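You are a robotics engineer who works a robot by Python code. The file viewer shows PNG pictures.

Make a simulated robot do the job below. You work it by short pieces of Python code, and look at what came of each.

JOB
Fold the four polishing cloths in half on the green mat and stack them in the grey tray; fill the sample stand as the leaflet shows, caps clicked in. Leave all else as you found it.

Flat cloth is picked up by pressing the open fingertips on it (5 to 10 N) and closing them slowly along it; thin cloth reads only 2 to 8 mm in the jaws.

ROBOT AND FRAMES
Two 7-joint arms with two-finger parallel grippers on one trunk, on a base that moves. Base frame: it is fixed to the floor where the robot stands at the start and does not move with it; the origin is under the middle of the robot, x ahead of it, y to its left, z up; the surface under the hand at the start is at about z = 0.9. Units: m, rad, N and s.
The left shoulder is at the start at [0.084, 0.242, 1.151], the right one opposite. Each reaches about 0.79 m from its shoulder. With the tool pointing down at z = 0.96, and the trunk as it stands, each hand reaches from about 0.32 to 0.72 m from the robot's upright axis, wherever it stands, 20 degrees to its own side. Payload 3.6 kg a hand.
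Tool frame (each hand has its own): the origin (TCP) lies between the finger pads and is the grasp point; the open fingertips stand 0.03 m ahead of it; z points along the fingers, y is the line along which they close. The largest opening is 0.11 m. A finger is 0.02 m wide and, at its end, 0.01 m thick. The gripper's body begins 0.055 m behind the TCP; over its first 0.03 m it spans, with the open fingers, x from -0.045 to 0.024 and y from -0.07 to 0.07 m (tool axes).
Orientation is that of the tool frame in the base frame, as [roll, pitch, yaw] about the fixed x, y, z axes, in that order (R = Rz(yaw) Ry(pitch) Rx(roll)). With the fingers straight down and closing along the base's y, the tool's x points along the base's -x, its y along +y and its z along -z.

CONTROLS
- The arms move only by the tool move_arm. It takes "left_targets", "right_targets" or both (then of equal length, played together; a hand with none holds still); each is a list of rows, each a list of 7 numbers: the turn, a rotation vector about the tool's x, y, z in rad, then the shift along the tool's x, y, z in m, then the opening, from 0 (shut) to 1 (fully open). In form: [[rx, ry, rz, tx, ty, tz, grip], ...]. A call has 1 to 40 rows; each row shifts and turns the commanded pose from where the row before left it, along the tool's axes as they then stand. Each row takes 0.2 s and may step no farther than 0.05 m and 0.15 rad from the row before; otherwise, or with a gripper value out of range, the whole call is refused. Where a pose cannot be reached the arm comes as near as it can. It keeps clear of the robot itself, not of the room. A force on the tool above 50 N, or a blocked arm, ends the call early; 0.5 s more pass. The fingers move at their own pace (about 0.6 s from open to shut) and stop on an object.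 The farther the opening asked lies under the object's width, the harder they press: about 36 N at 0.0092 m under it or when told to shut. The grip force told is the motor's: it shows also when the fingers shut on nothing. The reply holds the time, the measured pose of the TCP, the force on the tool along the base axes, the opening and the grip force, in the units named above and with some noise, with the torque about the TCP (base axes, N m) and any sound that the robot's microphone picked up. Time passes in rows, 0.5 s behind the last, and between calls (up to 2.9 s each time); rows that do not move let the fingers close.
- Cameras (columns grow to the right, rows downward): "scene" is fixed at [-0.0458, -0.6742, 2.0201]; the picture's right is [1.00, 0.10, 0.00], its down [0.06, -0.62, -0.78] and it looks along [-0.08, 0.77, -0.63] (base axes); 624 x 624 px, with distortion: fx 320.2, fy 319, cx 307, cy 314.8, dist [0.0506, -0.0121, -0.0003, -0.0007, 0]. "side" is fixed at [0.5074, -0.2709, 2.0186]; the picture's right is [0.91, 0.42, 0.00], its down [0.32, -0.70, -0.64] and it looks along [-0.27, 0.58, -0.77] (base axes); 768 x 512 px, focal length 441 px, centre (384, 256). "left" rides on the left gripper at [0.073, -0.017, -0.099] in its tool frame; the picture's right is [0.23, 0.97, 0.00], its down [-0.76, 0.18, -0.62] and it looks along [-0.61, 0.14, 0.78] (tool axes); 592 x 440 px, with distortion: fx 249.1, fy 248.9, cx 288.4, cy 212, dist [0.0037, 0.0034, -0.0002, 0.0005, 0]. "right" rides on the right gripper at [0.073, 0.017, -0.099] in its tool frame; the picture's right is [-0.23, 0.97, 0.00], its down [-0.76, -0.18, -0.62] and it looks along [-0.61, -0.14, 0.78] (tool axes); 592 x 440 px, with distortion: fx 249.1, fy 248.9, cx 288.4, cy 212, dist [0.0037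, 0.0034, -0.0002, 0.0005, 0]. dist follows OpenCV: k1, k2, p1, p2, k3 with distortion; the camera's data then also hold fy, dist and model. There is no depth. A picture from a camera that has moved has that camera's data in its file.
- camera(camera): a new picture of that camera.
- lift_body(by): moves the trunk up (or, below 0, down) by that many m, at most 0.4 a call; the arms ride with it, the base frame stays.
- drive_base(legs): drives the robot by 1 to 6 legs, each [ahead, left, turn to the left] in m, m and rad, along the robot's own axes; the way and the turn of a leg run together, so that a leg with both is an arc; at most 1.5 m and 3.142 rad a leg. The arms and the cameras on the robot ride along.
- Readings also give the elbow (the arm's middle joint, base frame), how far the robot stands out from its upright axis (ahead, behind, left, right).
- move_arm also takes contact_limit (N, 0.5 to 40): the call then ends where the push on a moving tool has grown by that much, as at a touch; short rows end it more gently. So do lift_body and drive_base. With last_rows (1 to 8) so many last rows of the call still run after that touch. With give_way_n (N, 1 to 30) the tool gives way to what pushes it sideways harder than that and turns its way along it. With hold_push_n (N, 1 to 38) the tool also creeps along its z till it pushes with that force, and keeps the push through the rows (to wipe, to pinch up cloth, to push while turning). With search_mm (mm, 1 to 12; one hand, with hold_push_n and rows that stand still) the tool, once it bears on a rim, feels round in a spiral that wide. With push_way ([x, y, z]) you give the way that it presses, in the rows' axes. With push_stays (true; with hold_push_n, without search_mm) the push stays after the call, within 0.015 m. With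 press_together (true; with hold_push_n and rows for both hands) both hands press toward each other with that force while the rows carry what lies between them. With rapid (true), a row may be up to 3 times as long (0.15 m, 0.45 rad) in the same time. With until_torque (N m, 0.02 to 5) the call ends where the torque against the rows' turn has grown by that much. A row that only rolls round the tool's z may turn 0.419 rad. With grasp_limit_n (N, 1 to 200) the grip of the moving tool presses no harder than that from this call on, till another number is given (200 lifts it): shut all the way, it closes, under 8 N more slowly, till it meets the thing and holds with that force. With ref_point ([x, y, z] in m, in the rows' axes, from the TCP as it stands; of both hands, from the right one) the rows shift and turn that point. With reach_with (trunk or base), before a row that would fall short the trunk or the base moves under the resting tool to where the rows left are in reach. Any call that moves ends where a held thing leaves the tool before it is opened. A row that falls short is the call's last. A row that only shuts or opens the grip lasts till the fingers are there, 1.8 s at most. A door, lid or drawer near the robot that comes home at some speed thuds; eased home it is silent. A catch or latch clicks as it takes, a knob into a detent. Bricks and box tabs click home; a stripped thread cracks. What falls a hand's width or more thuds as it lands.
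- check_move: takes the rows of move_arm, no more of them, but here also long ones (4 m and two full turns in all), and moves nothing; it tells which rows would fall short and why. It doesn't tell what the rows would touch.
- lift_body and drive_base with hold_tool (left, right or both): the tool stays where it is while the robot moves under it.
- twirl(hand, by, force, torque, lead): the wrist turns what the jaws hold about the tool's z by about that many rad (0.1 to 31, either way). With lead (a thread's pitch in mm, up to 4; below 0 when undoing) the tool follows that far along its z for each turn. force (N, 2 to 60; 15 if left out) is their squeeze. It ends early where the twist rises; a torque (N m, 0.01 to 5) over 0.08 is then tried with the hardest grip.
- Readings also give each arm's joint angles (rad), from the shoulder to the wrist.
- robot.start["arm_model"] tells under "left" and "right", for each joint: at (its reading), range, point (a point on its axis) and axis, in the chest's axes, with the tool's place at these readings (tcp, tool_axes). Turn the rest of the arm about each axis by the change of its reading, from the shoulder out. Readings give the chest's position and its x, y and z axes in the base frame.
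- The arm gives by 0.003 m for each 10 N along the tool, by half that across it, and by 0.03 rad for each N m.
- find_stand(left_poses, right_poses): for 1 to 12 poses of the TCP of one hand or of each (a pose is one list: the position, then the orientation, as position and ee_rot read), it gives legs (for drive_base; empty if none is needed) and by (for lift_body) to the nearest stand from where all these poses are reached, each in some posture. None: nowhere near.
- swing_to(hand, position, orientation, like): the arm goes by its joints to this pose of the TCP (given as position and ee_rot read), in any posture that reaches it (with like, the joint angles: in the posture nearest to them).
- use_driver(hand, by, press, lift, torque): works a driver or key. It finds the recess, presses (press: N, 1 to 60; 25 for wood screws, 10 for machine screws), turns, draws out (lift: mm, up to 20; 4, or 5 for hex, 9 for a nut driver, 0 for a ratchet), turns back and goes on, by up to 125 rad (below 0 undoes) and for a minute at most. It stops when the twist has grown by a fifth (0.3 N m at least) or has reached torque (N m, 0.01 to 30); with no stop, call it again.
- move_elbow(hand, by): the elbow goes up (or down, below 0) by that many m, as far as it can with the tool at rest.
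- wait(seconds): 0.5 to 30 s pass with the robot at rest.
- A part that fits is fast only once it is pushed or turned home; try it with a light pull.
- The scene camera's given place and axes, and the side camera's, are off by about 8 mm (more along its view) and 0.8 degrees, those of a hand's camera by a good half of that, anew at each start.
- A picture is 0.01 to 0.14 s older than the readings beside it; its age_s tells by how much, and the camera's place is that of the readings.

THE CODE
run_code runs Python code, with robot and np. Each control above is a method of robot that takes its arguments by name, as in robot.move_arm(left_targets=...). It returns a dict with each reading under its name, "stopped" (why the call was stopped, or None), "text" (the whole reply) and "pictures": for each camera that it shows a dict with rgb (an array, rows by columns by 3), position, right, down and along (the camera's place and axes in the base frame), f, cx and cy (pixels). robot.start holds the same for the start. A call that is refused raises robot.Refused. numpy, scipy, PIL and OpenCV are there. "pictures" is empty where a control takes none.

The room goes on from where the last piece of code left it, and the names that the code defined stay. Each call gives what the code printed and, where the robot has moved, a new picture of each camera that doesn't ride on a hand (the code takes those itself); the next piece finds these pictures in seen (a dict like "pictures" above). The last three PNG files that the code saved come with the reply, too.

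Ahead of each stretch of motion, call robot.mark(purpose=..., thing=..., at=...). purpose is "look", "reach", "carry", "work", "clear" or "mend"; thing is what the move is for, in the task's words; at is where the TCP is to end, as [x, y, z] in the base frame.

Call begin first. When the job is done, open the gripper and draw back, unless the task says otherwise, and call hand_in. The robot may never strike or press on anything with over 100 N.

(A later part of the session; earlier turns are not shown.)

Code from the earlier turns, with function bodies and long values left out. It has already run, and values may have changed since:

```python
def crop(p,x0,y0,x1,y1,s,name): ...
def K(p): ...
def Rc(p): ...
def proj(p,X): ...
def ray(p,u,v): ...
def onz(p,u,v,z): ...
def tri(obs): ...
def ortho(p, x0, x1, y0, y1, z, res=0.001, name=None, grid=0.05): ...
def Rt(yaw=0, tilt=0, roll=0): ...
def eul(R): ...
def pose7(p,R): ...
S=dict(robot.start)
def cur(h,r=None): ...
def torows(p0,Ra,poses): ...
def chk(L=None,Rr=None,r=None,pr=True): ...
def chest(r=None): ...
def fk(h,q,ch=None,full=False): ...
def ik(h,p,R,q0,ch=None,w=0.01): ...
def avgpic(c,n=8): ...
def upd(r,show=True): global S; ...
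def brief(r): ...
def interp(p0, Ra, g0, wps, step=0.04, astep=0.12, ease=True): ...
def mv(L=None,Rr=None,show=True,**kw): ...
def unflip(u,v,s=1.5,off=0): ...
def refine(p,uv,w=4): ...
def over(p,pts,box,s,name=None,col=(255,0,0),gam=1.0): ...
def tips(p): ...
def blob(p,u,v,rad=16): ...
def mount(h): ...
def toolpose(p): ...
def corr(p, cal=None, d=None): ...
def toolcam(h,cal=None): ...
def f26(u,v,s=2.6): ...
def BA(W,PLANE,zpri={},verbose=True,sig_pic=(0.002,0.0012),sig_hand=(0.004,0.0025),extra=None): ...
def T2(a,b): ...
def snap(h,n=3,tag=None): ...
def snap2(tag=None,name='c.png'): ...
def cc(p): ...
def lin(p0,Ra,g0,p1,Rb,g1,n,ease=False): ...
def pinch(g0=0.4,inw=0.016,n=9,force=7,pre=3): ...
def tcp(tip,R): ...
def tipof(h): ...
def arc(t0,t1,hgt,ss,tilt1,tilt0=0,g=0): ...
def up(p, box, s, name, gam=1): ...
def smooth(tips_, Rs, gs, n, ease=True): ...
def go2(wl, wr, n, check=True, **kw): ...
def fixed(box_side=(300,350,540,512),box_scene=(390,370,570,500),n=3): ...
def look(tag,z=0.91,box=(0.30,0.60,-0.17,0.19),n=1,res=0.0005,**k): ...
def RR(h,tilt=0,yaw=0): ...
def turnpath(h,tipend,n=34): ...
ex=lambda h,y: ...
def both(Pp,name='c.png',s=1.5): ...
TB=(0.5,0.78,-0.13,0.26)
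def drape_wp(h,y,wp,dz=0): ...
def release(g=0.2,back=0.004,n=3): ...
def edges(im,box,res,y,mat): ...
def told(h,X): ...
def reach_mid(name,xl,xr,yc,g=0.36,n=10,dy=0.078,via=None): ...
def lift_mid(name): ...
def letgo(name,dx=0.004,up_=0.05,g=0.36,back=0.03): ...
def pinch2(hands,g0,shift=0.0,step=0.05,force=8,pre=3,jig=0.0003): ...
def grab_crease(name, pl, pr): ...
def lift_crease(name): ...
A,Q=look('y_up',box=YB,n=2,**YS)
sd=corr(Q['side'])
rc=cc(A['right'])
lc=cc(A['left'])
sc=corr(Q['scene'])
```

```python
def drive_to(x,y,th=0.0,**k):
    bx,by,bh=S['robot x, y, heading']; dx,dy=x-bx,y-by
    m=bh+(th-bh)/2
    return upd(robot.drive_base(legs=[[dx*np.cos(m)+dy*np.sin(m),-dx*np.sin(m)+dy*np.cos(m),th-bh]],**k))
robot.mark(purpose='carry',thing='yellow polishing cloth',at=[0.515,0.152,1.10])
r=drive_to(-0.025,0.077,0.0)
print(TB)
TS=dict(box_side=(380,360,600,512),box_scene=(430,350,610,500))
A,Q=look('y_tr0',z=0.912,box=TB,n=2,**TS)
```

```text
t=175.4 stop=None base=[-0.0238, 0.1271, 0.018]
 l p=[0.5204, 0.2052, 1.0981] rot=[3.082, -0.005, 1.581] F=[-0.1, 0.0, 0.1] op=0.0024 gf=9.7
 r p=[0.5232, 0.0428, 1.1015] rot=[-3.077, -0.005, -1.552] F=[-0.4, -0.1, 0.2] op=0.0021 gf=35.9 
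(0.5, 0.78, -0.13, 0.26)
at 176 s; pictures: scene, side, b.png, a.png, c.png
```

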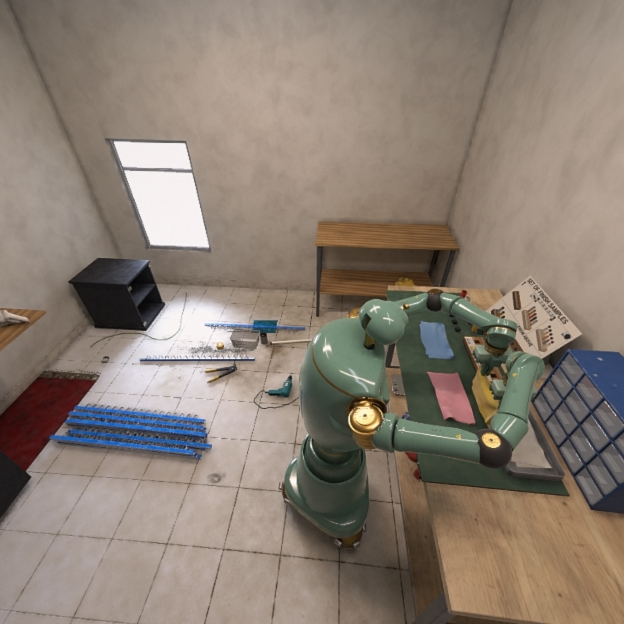

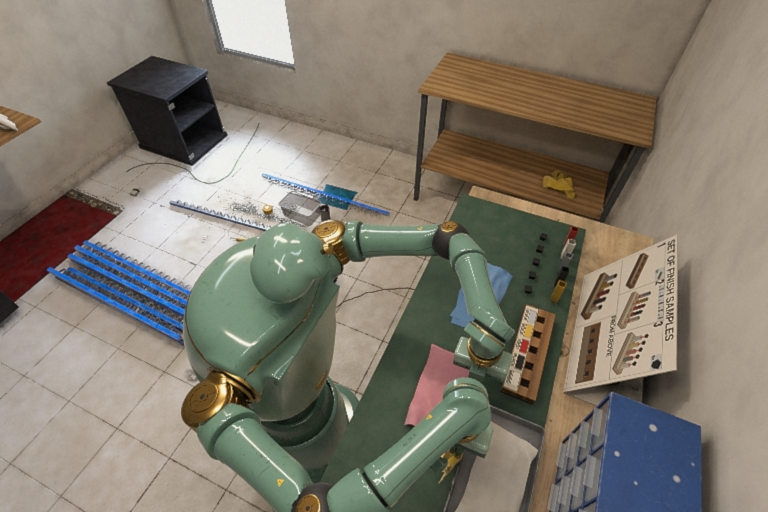

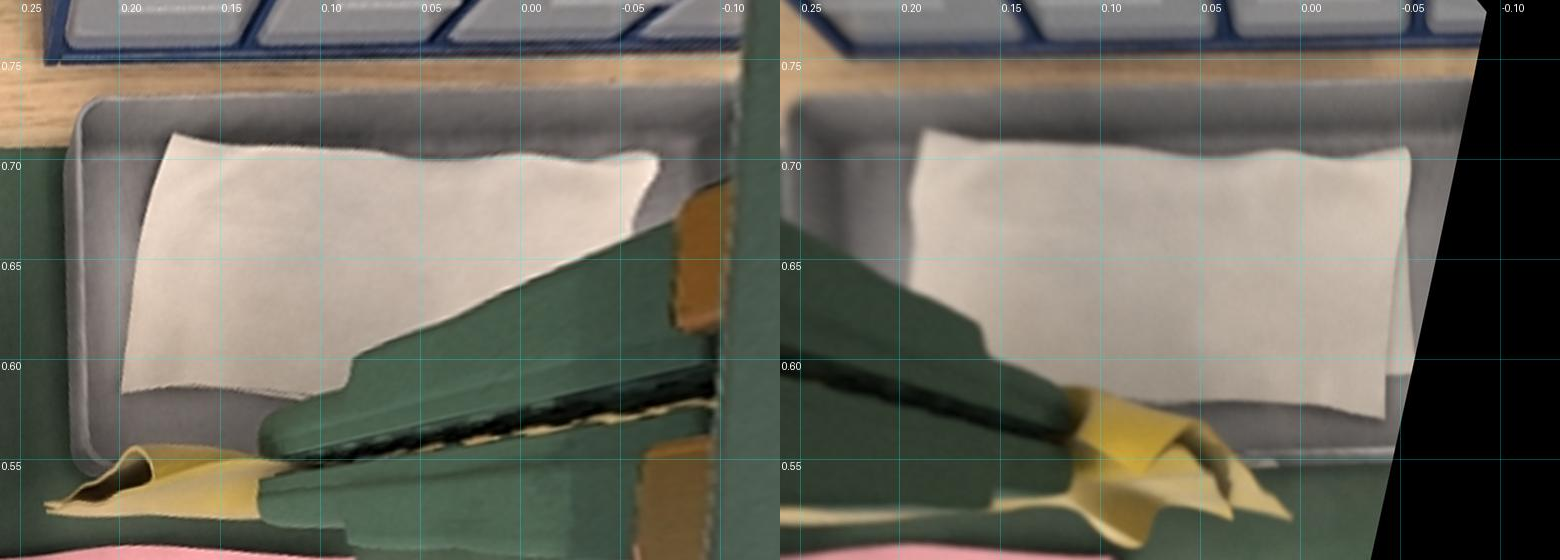

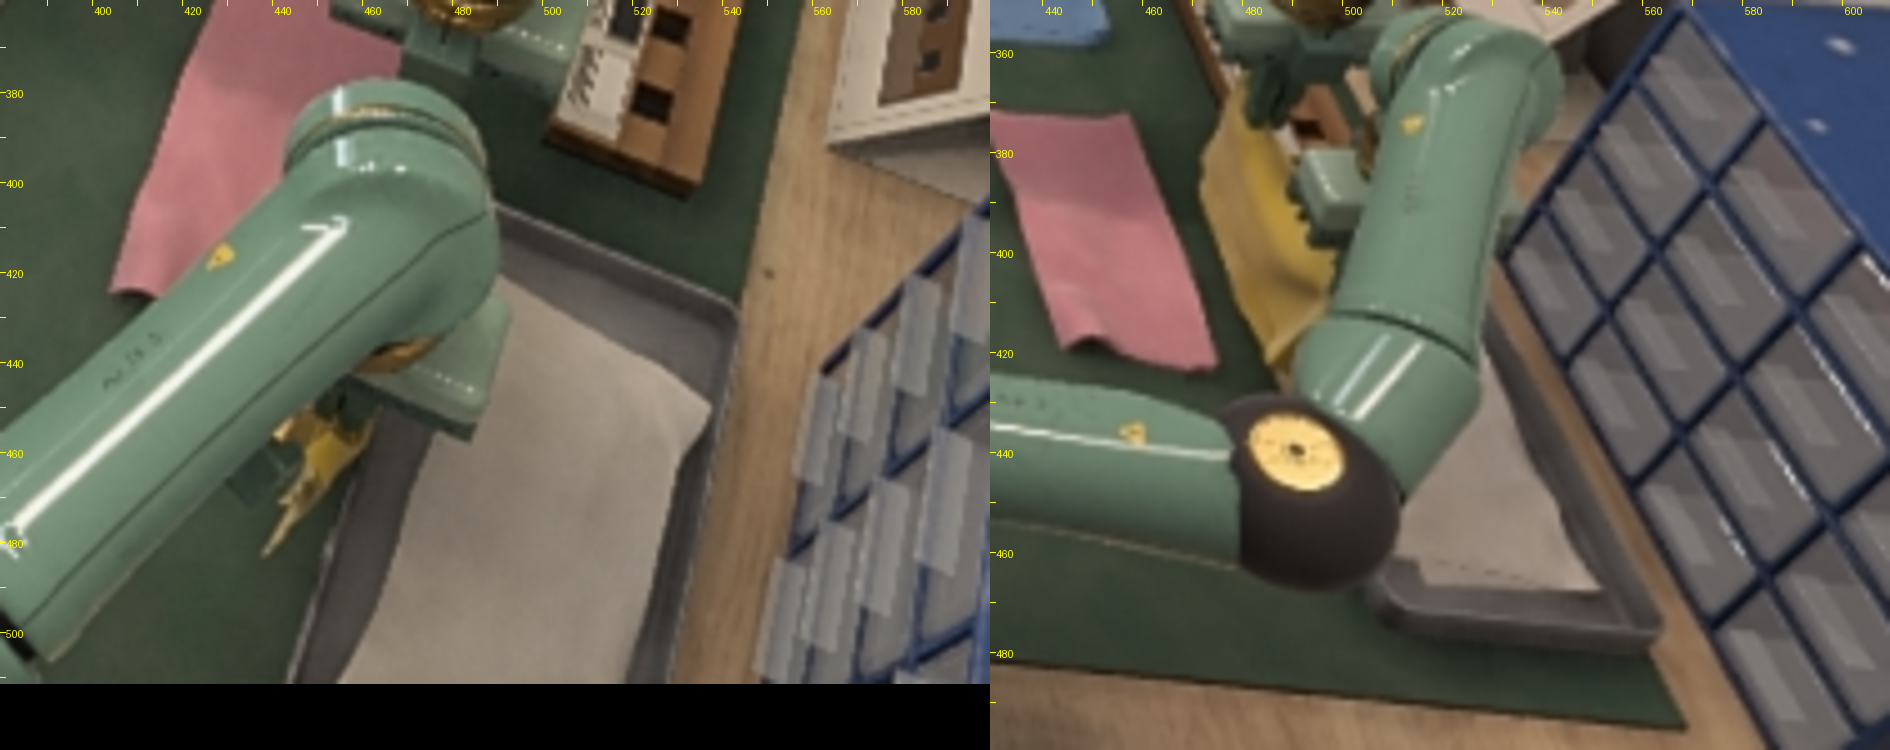

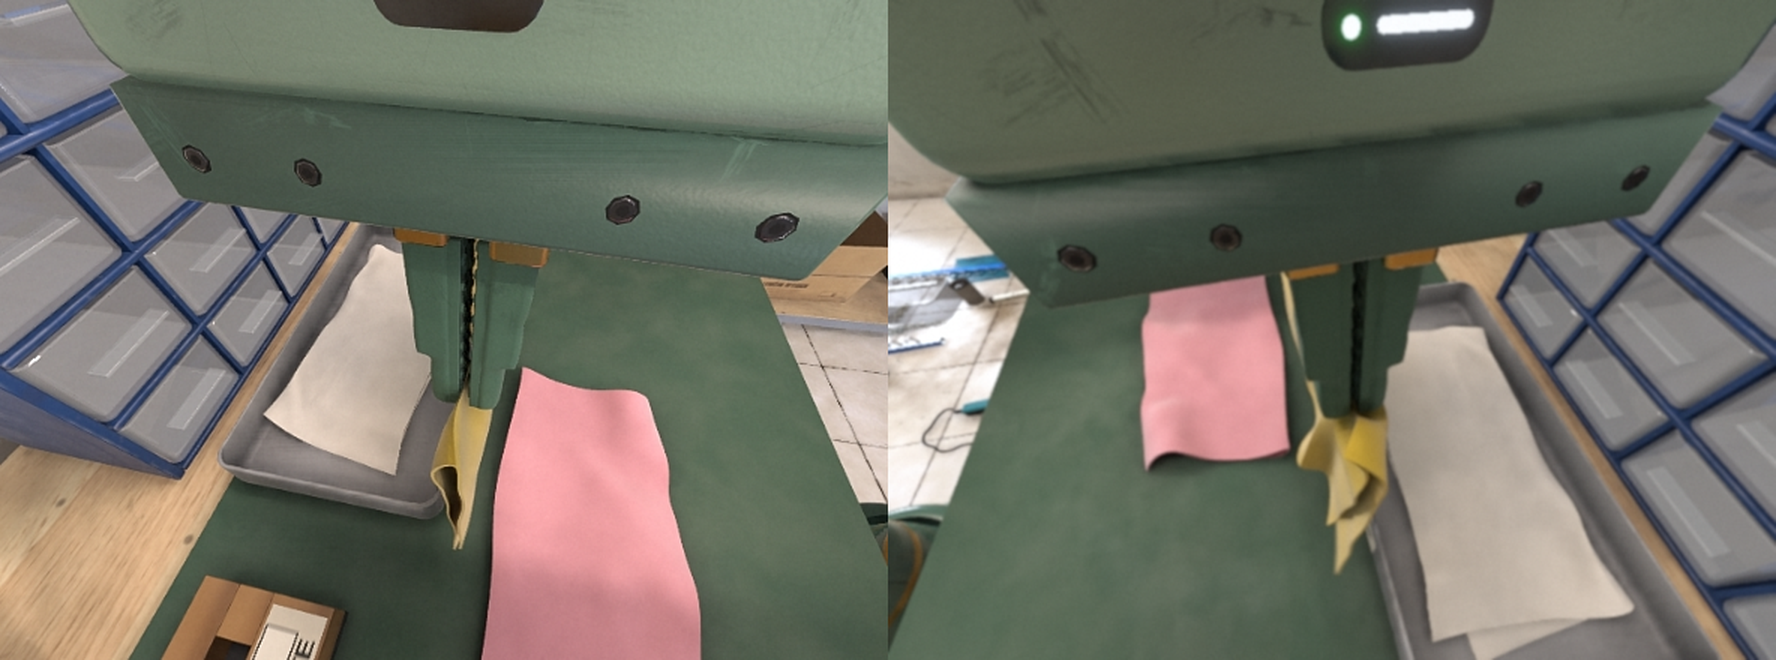

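```python
yl,yr=0.1535,-0.0085
wp=[(0.560,1.070,5),(0.583,1.050,6),(0.584,1.020,7),(0.603,1.001,10),(0.640,0.966,16),(0.671,0.939,21),(0.685,0.924,23)]
wl=drape_wp('left',yl,wp); wr=drape_wp('right',yr,wp,0.003)
wl[0][0][1]+=0.012; wr[0][0][1]+=0.012
robot.mark(purpose='carry',thing='yellow polishing cloth',at=[0.673,yl,0.952])
r=go2(wl,wr,22)
if r: A,Q=look('y_tr1',z=0.915,box=TB,n=2,**TS)
```

```text
t=181.1 stop=None base=[-0.0238, 0.1271, 0.018]
 l p=[0.6724, 0.153, 0.9516] rot=[2.742, -0.003, 1.573] F=[-0.2, 0.6, 0.9] op=0.0024 gf=10.6
 r p=[0.6723, -0.0085, 0.9553] rot=[-2.737, 0.005, -1.571] F=[-0.4, -0.2, 1.1] op=0.0021 gf=36.3 {"left joints allow a turn about the tool's z of": [5.061, -1.222], "right joints allow a turn about the tool's z of": [1.222, -5.061]}
at 181 s; pictures: scene, side, b.png, a.png, c.png
```

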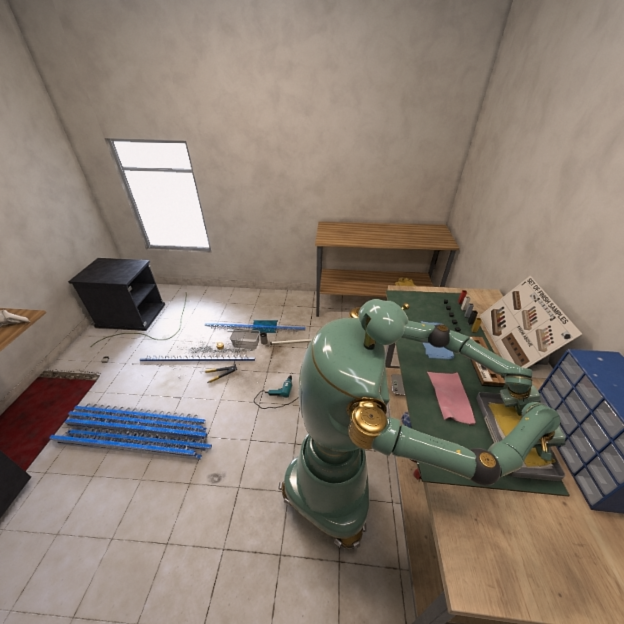

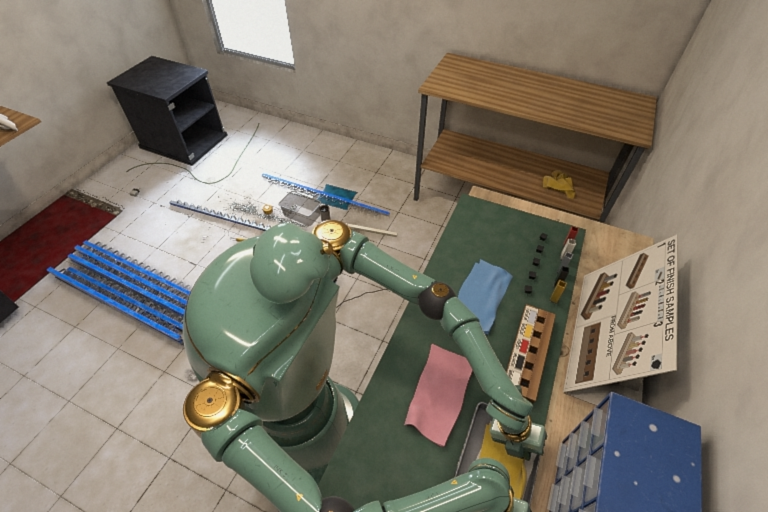

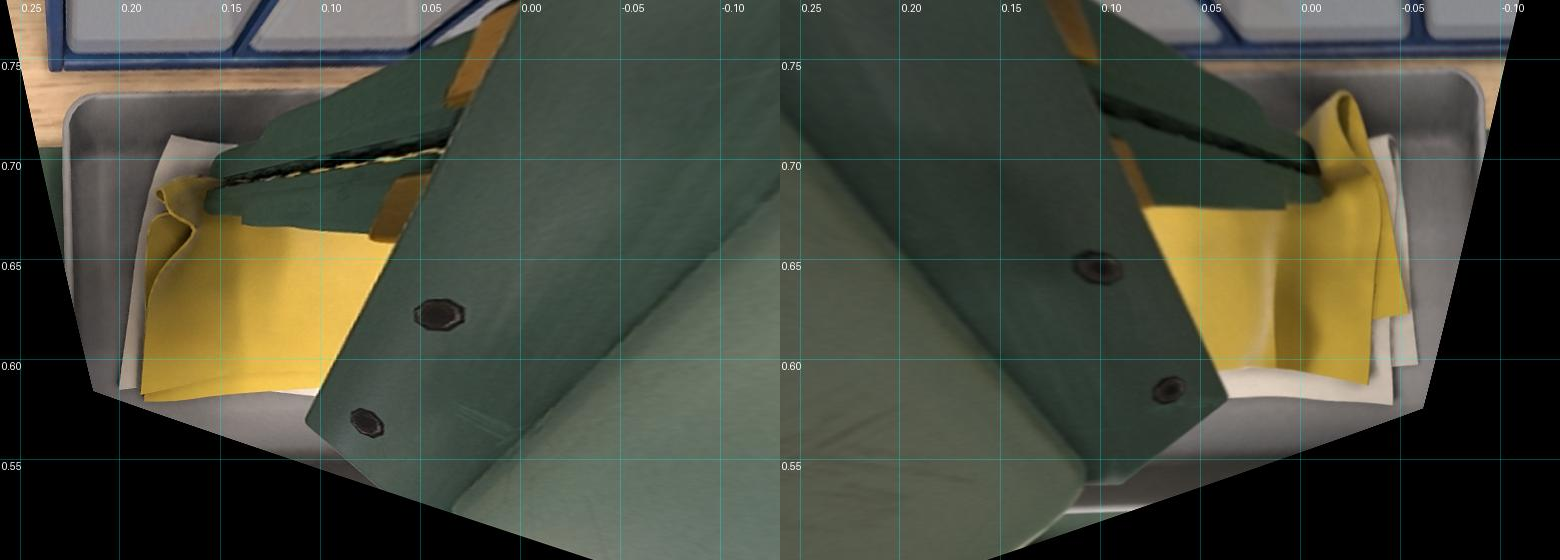

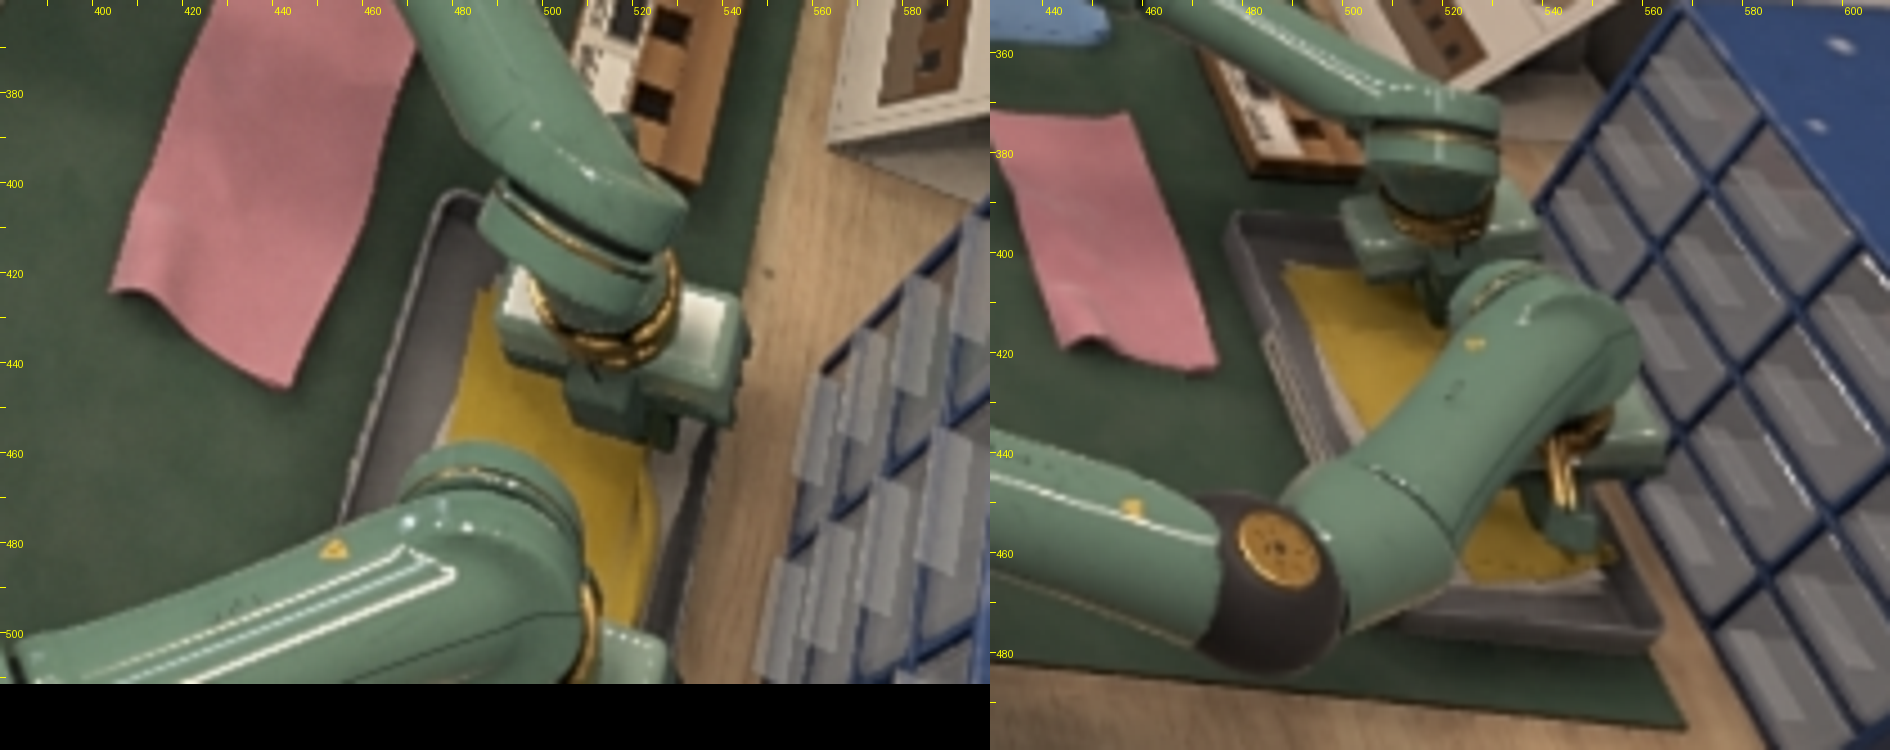

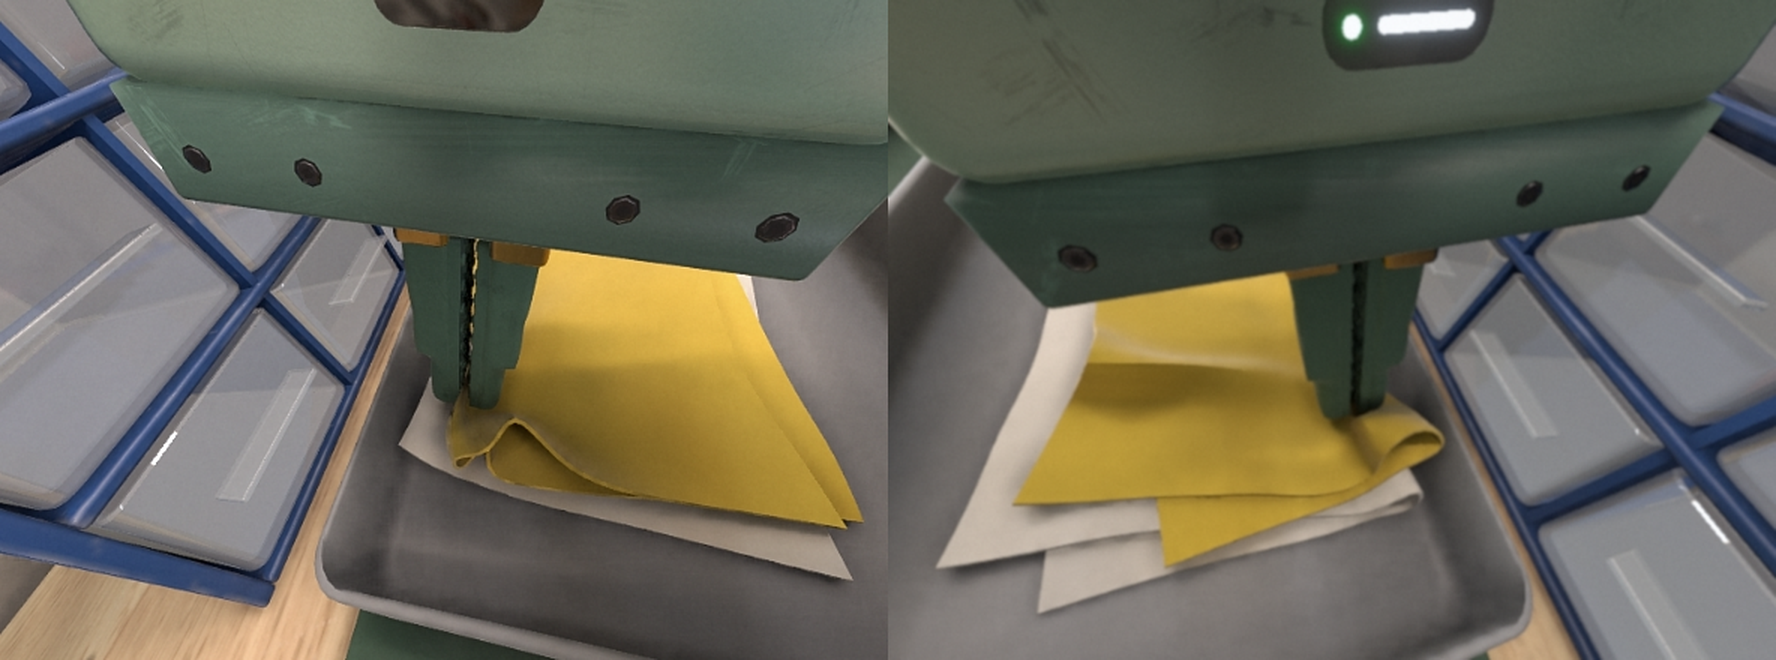

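```python
robot.mark(purpose='clear',thing='yellow polishing cloth',at=[0.62,0.153,1.0])
def rel_path(h,end,tilt,g=0.2,gend=0.2,n=6):
    p,R=cur(h); t=tipof(h)
    a=lin(p,R,0.05,p+[-0.003,0,0.002],R,g,3); t1=t+[-0.003,0,0.002]
    return a+smooth([t1,t1+[-0.012,0,0.03],np.array(end)],[R,R,RR(h,tilt)],[g,g,gend],n)
L=rel_path('left',[0.63,0.153,0.985],14); Rr=rel_path('right',[0.632,-0.035,0.975],12)
print(chk(L,Rr,pr=False)['text'][:200])
r=mv(L,Rr)
A,Q=look('y_tr2',z=0.916,box=TB,n=2,**TS)
```

```text
every row is in reach
t=183.4 stop=None base=[-0.0238, 0.1271, 0.018]
 l p=[0.6235, 0.1541, 1.0139] rot=[2.895, 0.004, 1.568] F=[-0.2, 0.3, 0.1] op=0.0224 gf=0.0
 r p=[0.6265, -0.0354, 1.0037] rot=[-2.936, -0.007, -1.569] F=[-0.2, 0.2, -0.1] op=0.022 gf=0.1 {"left joints allow a turn about the tool's z of": [4.887, -1.222], "right joints allow a turn about the tool's z of": [1.396, -4.887]}
at 183 s; pictures: scene, side, b.png, a.png, c.png
```

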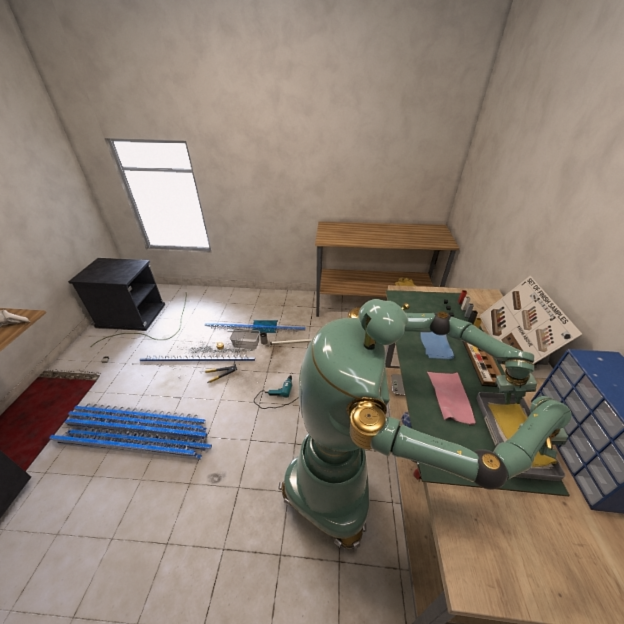

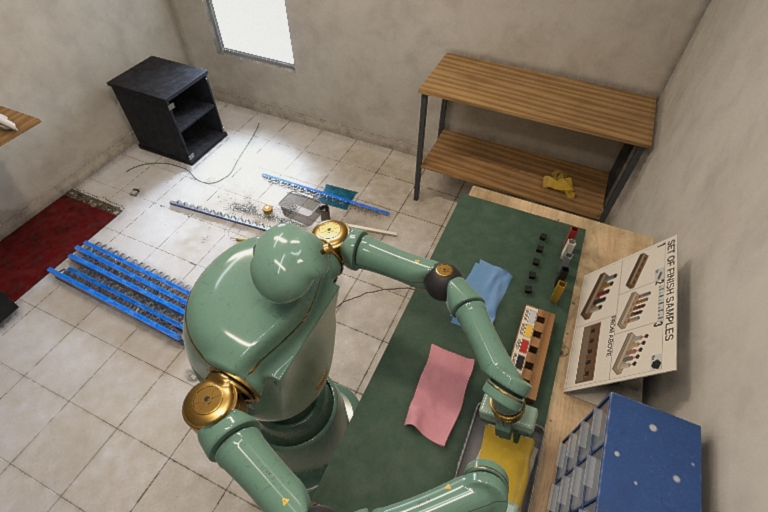

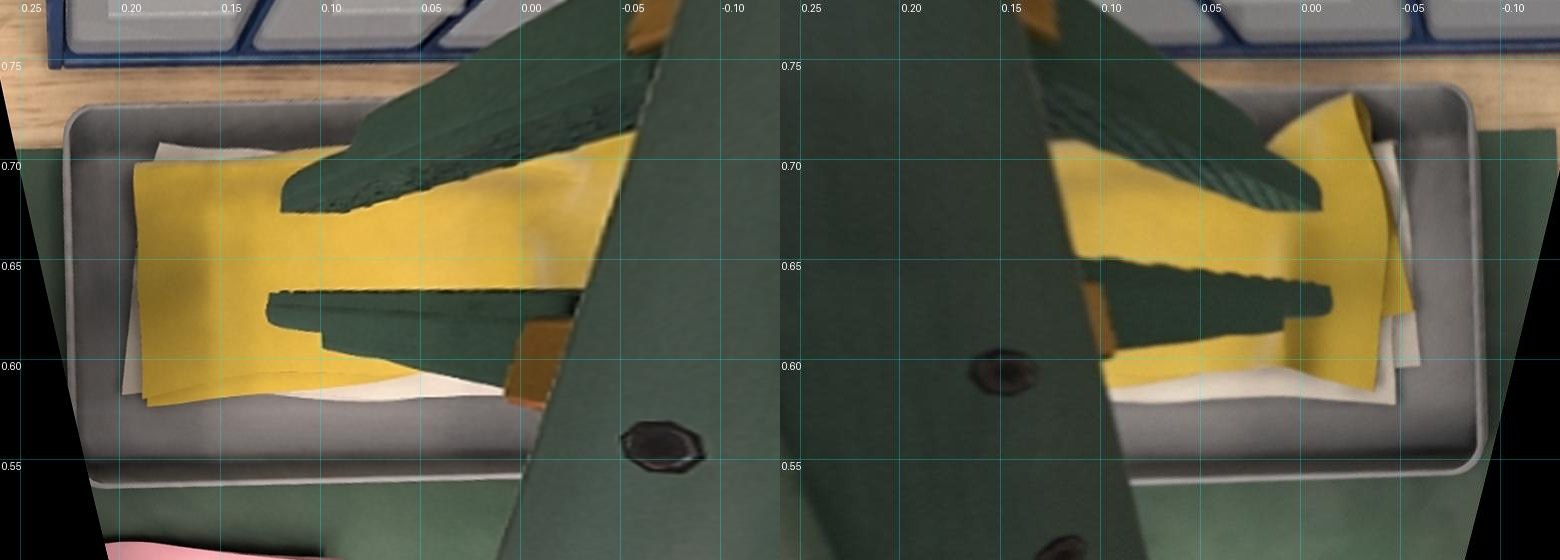

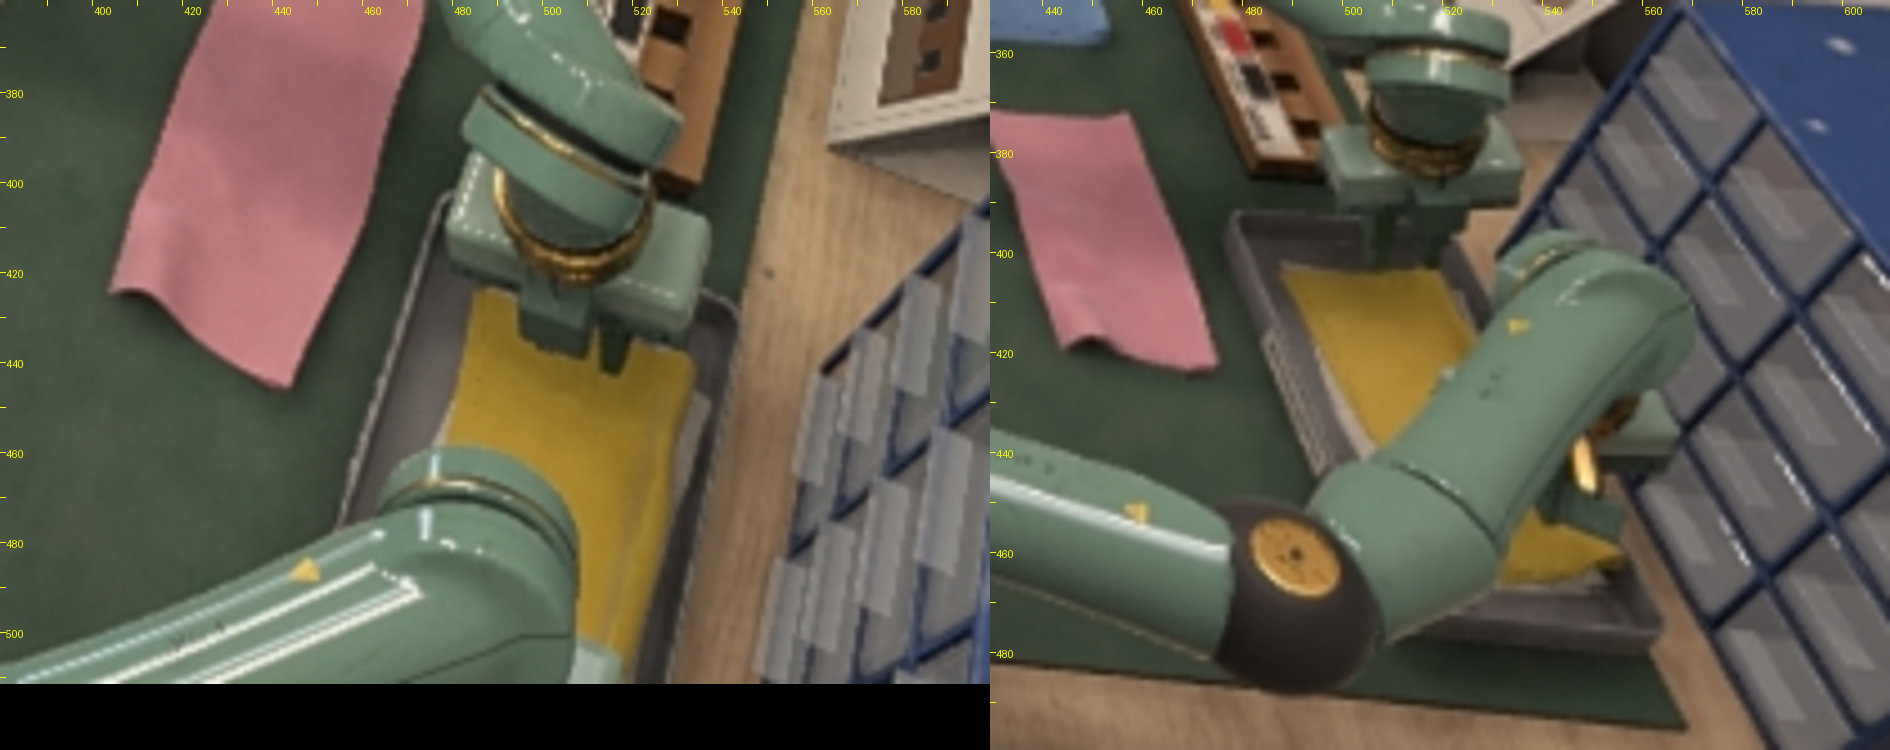

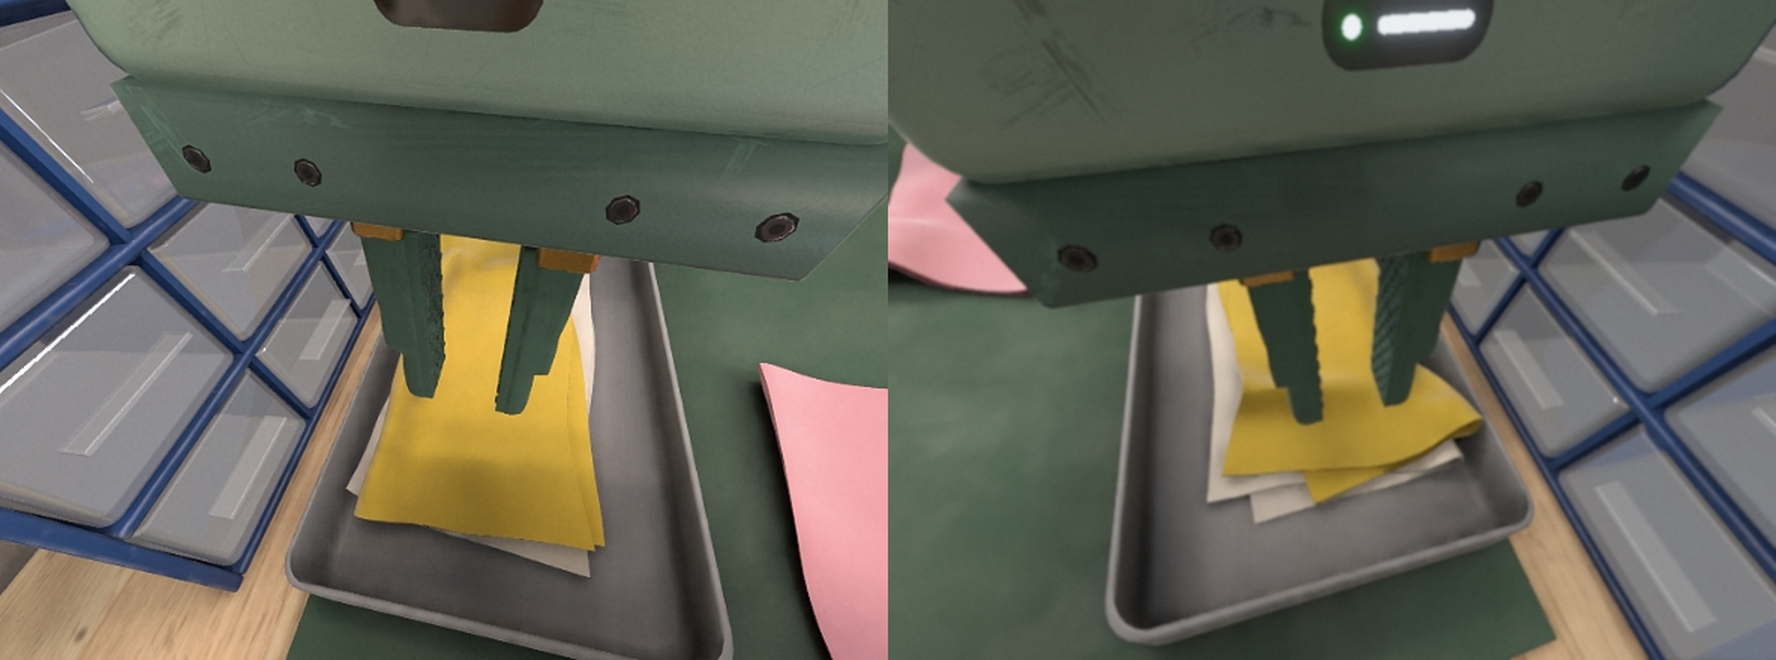

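```python
robot.mark(purpose='mend',thing='yellow polishing cloth',at=[0.603,-0.055,0.947])
R=RR('right',3)
r=go2(None,[([0.637,-0.054,0.945],RR('right',5),0),([0.638,-0.0555,0.923],R,0)],5)
if r:
    A={'right':snap('right',2,'y_tr3')}
    ortho(cc(A['right']),0.54,0.75,-0.11,0.05,0.915,0.0003,'b.png',0.01); over(A['right'],[],(150,20,430,260),4,'c.png')
```

```text
t=184.8 stop=None base=[-0.0238, 0.1271, 0.018]
 l p=[0.6235, 0.1542, 1.0138] rot=[2.897, 0.004, 1.568] F=[-0.2, 0.3, 0.2] op=0.0224 gf=0.0
 r p=[0.637, -0.0549, 0.9532] rot=[-3.088, 0.002, -1.567] F=[-0.1, 0.0, 0.0] op=0.0 gf=26.7 {"right joints allow a turn about the tool's z of": [1.571, -4.538]}
at 185 s; pictures: scene, side, b.png, c.png
```

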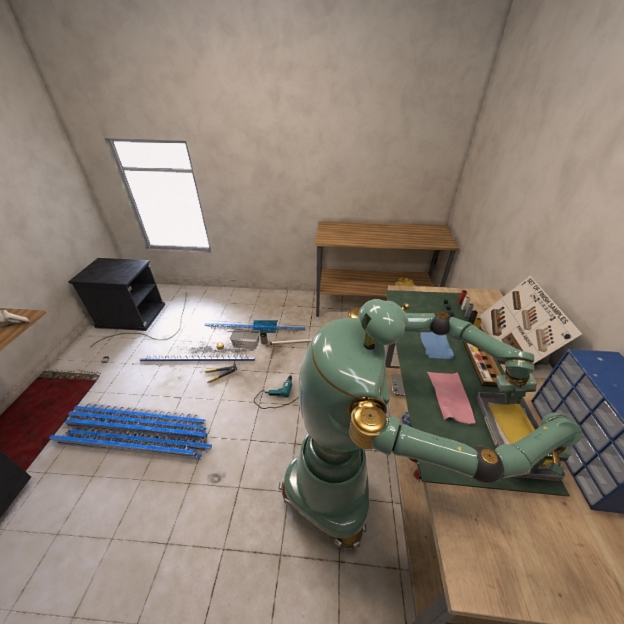

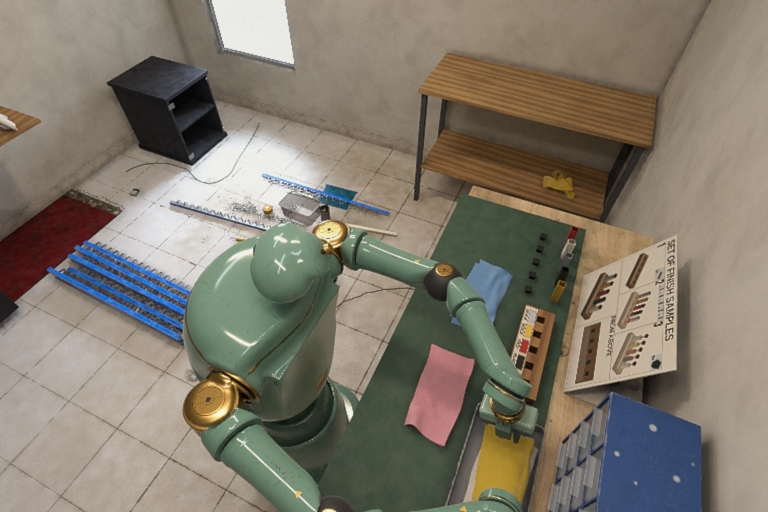

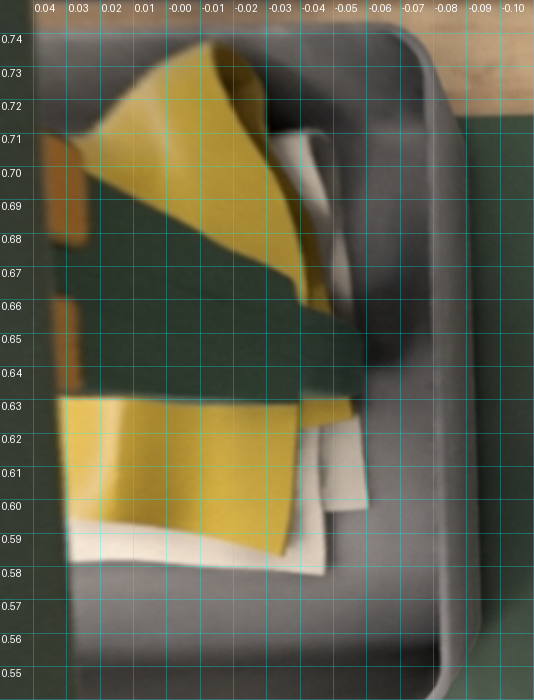

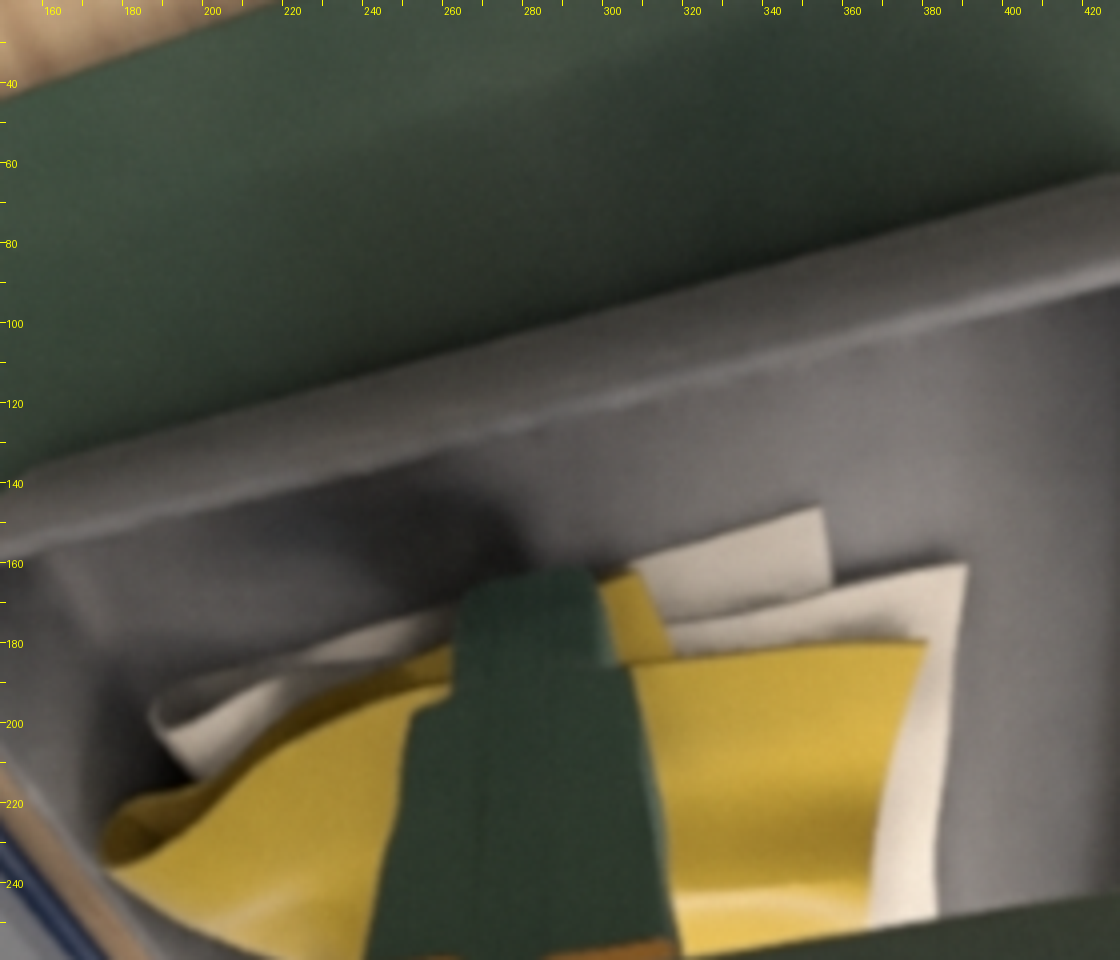

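```python
def stroke(h,d,n,force=2.5,pre=3,g=0):
    p,R=cur(h); s=R.T@(np.array([d[0],d[1],0.])/n)
    return upd(robot.move_arm(**{h+'_targets':[[0,0,0,0,0,0,g]]*pre+[[0,0,0,*map(float,s),g]]*n},hold_push_n=force))
r=stroke('right',(-0.034,0.0),7,2.2)
A={'right':snap('right',2,'y_tr4')}
ortho(cc(A['right']),0.54,0.75,-0.11,0.05,0.915,0.0003,'b.png',0.01); over(A['right'],[],(120,20,430,280),4,'c.png')
```

```text
t=187.2 stop=None base=[-0.0238, 0.1271, 0.018]
 l p=[0.6233, 0.154, 1.0138] rot=[2.897, 0.004, 1.568] F=[-0.1, 0.3, 0.0] op=0.0224 gf=0.1
 r p=[0.603, -0.0549, 0.948] rot=[-3.084, 0.002, -1.569] F=[0.6, 0.0, 1.9] op=0.0 gf=26.9 {"right joints allow a turn about the tool's z of": [1.571, -4.712]}
at 187 s; pictures: scene, side, b.png, c.png
```

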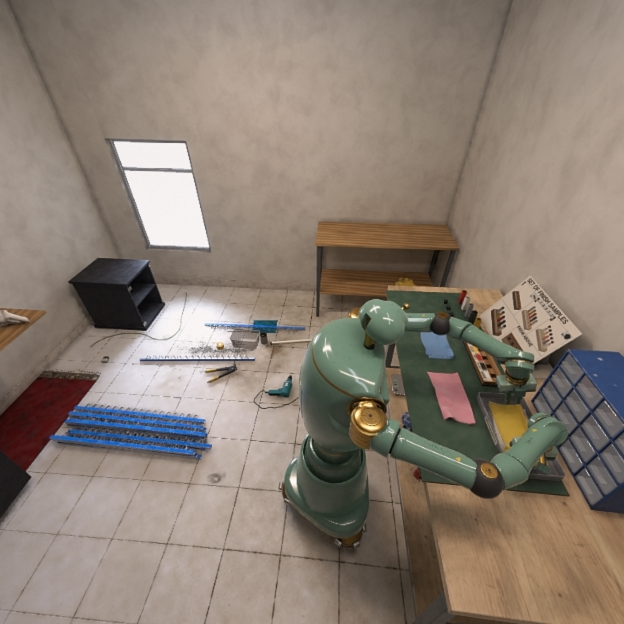

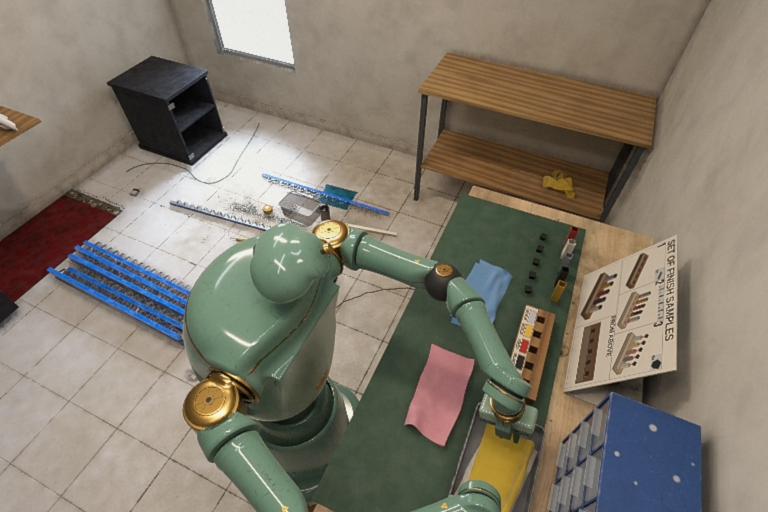

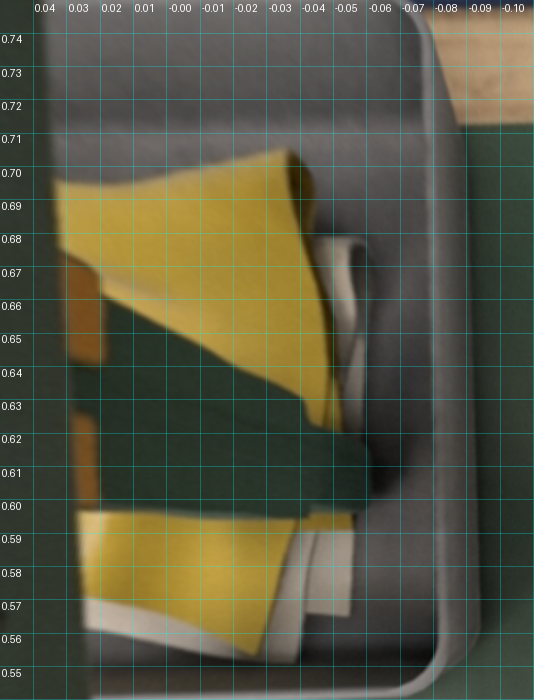

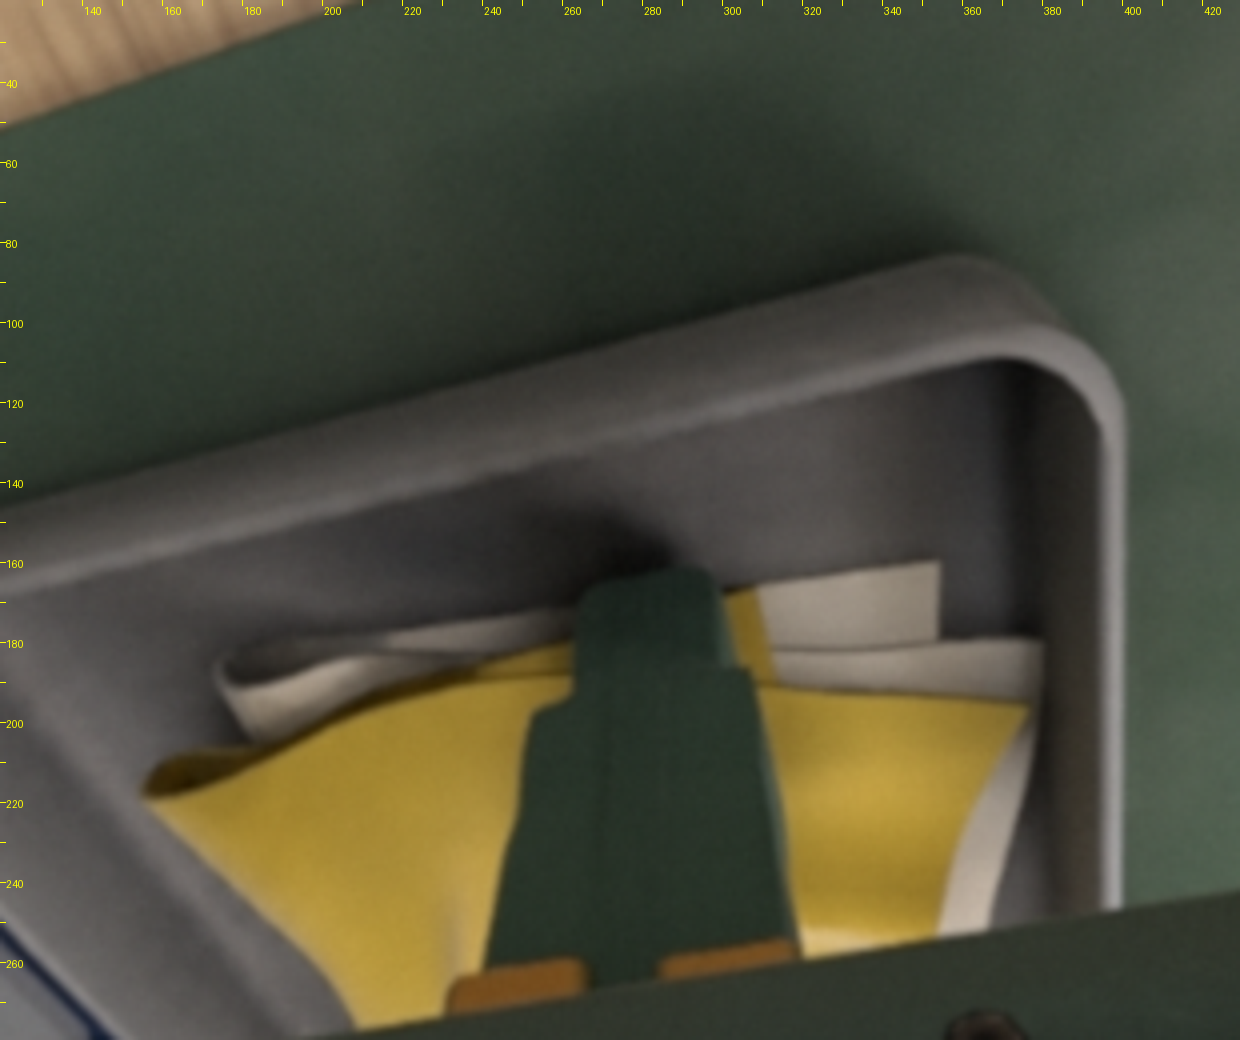

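```python
robot.mark(purpose='mend',thing='yellow polishing cloth',at=[0.585,0.015,0.99])
wr=[([0.604,-0.054,0.945],RR('right',3),0),([0.596,-0.03,0.972],Rt(125,2),0.2),([0.585,0.012,0.965],Rt(175,0),0.38)]
wl=[([0.61,0.19,1.00],RR('left',10),0.2),([0.575,0.235,1.02],RR('left',6),0.25),([0.56,0.25,1.03],RR('left',4),0.3)]
r=go2(wl,wr,16)
if r: A,Q=look('y_tr5',z=0.916,box=TB,n=2,**TS)
```

```text
Traceback (most recent call last):
  File "code73", line 4, in <module>
    r=go2(wl,wr,16)
  File "code19", line 21, in go2
    return mv(o['left'],o['right'],**kw)
  File "code7", line 30, in mv
    return upd(robot.move_arm(**a,**kw),show)
               ~~~~~~~~~~~~~~^^^^^^^^^^
Refused: row 7 steps farther than a row can; nothing moved
at 187 s; pictures: scene, side
```

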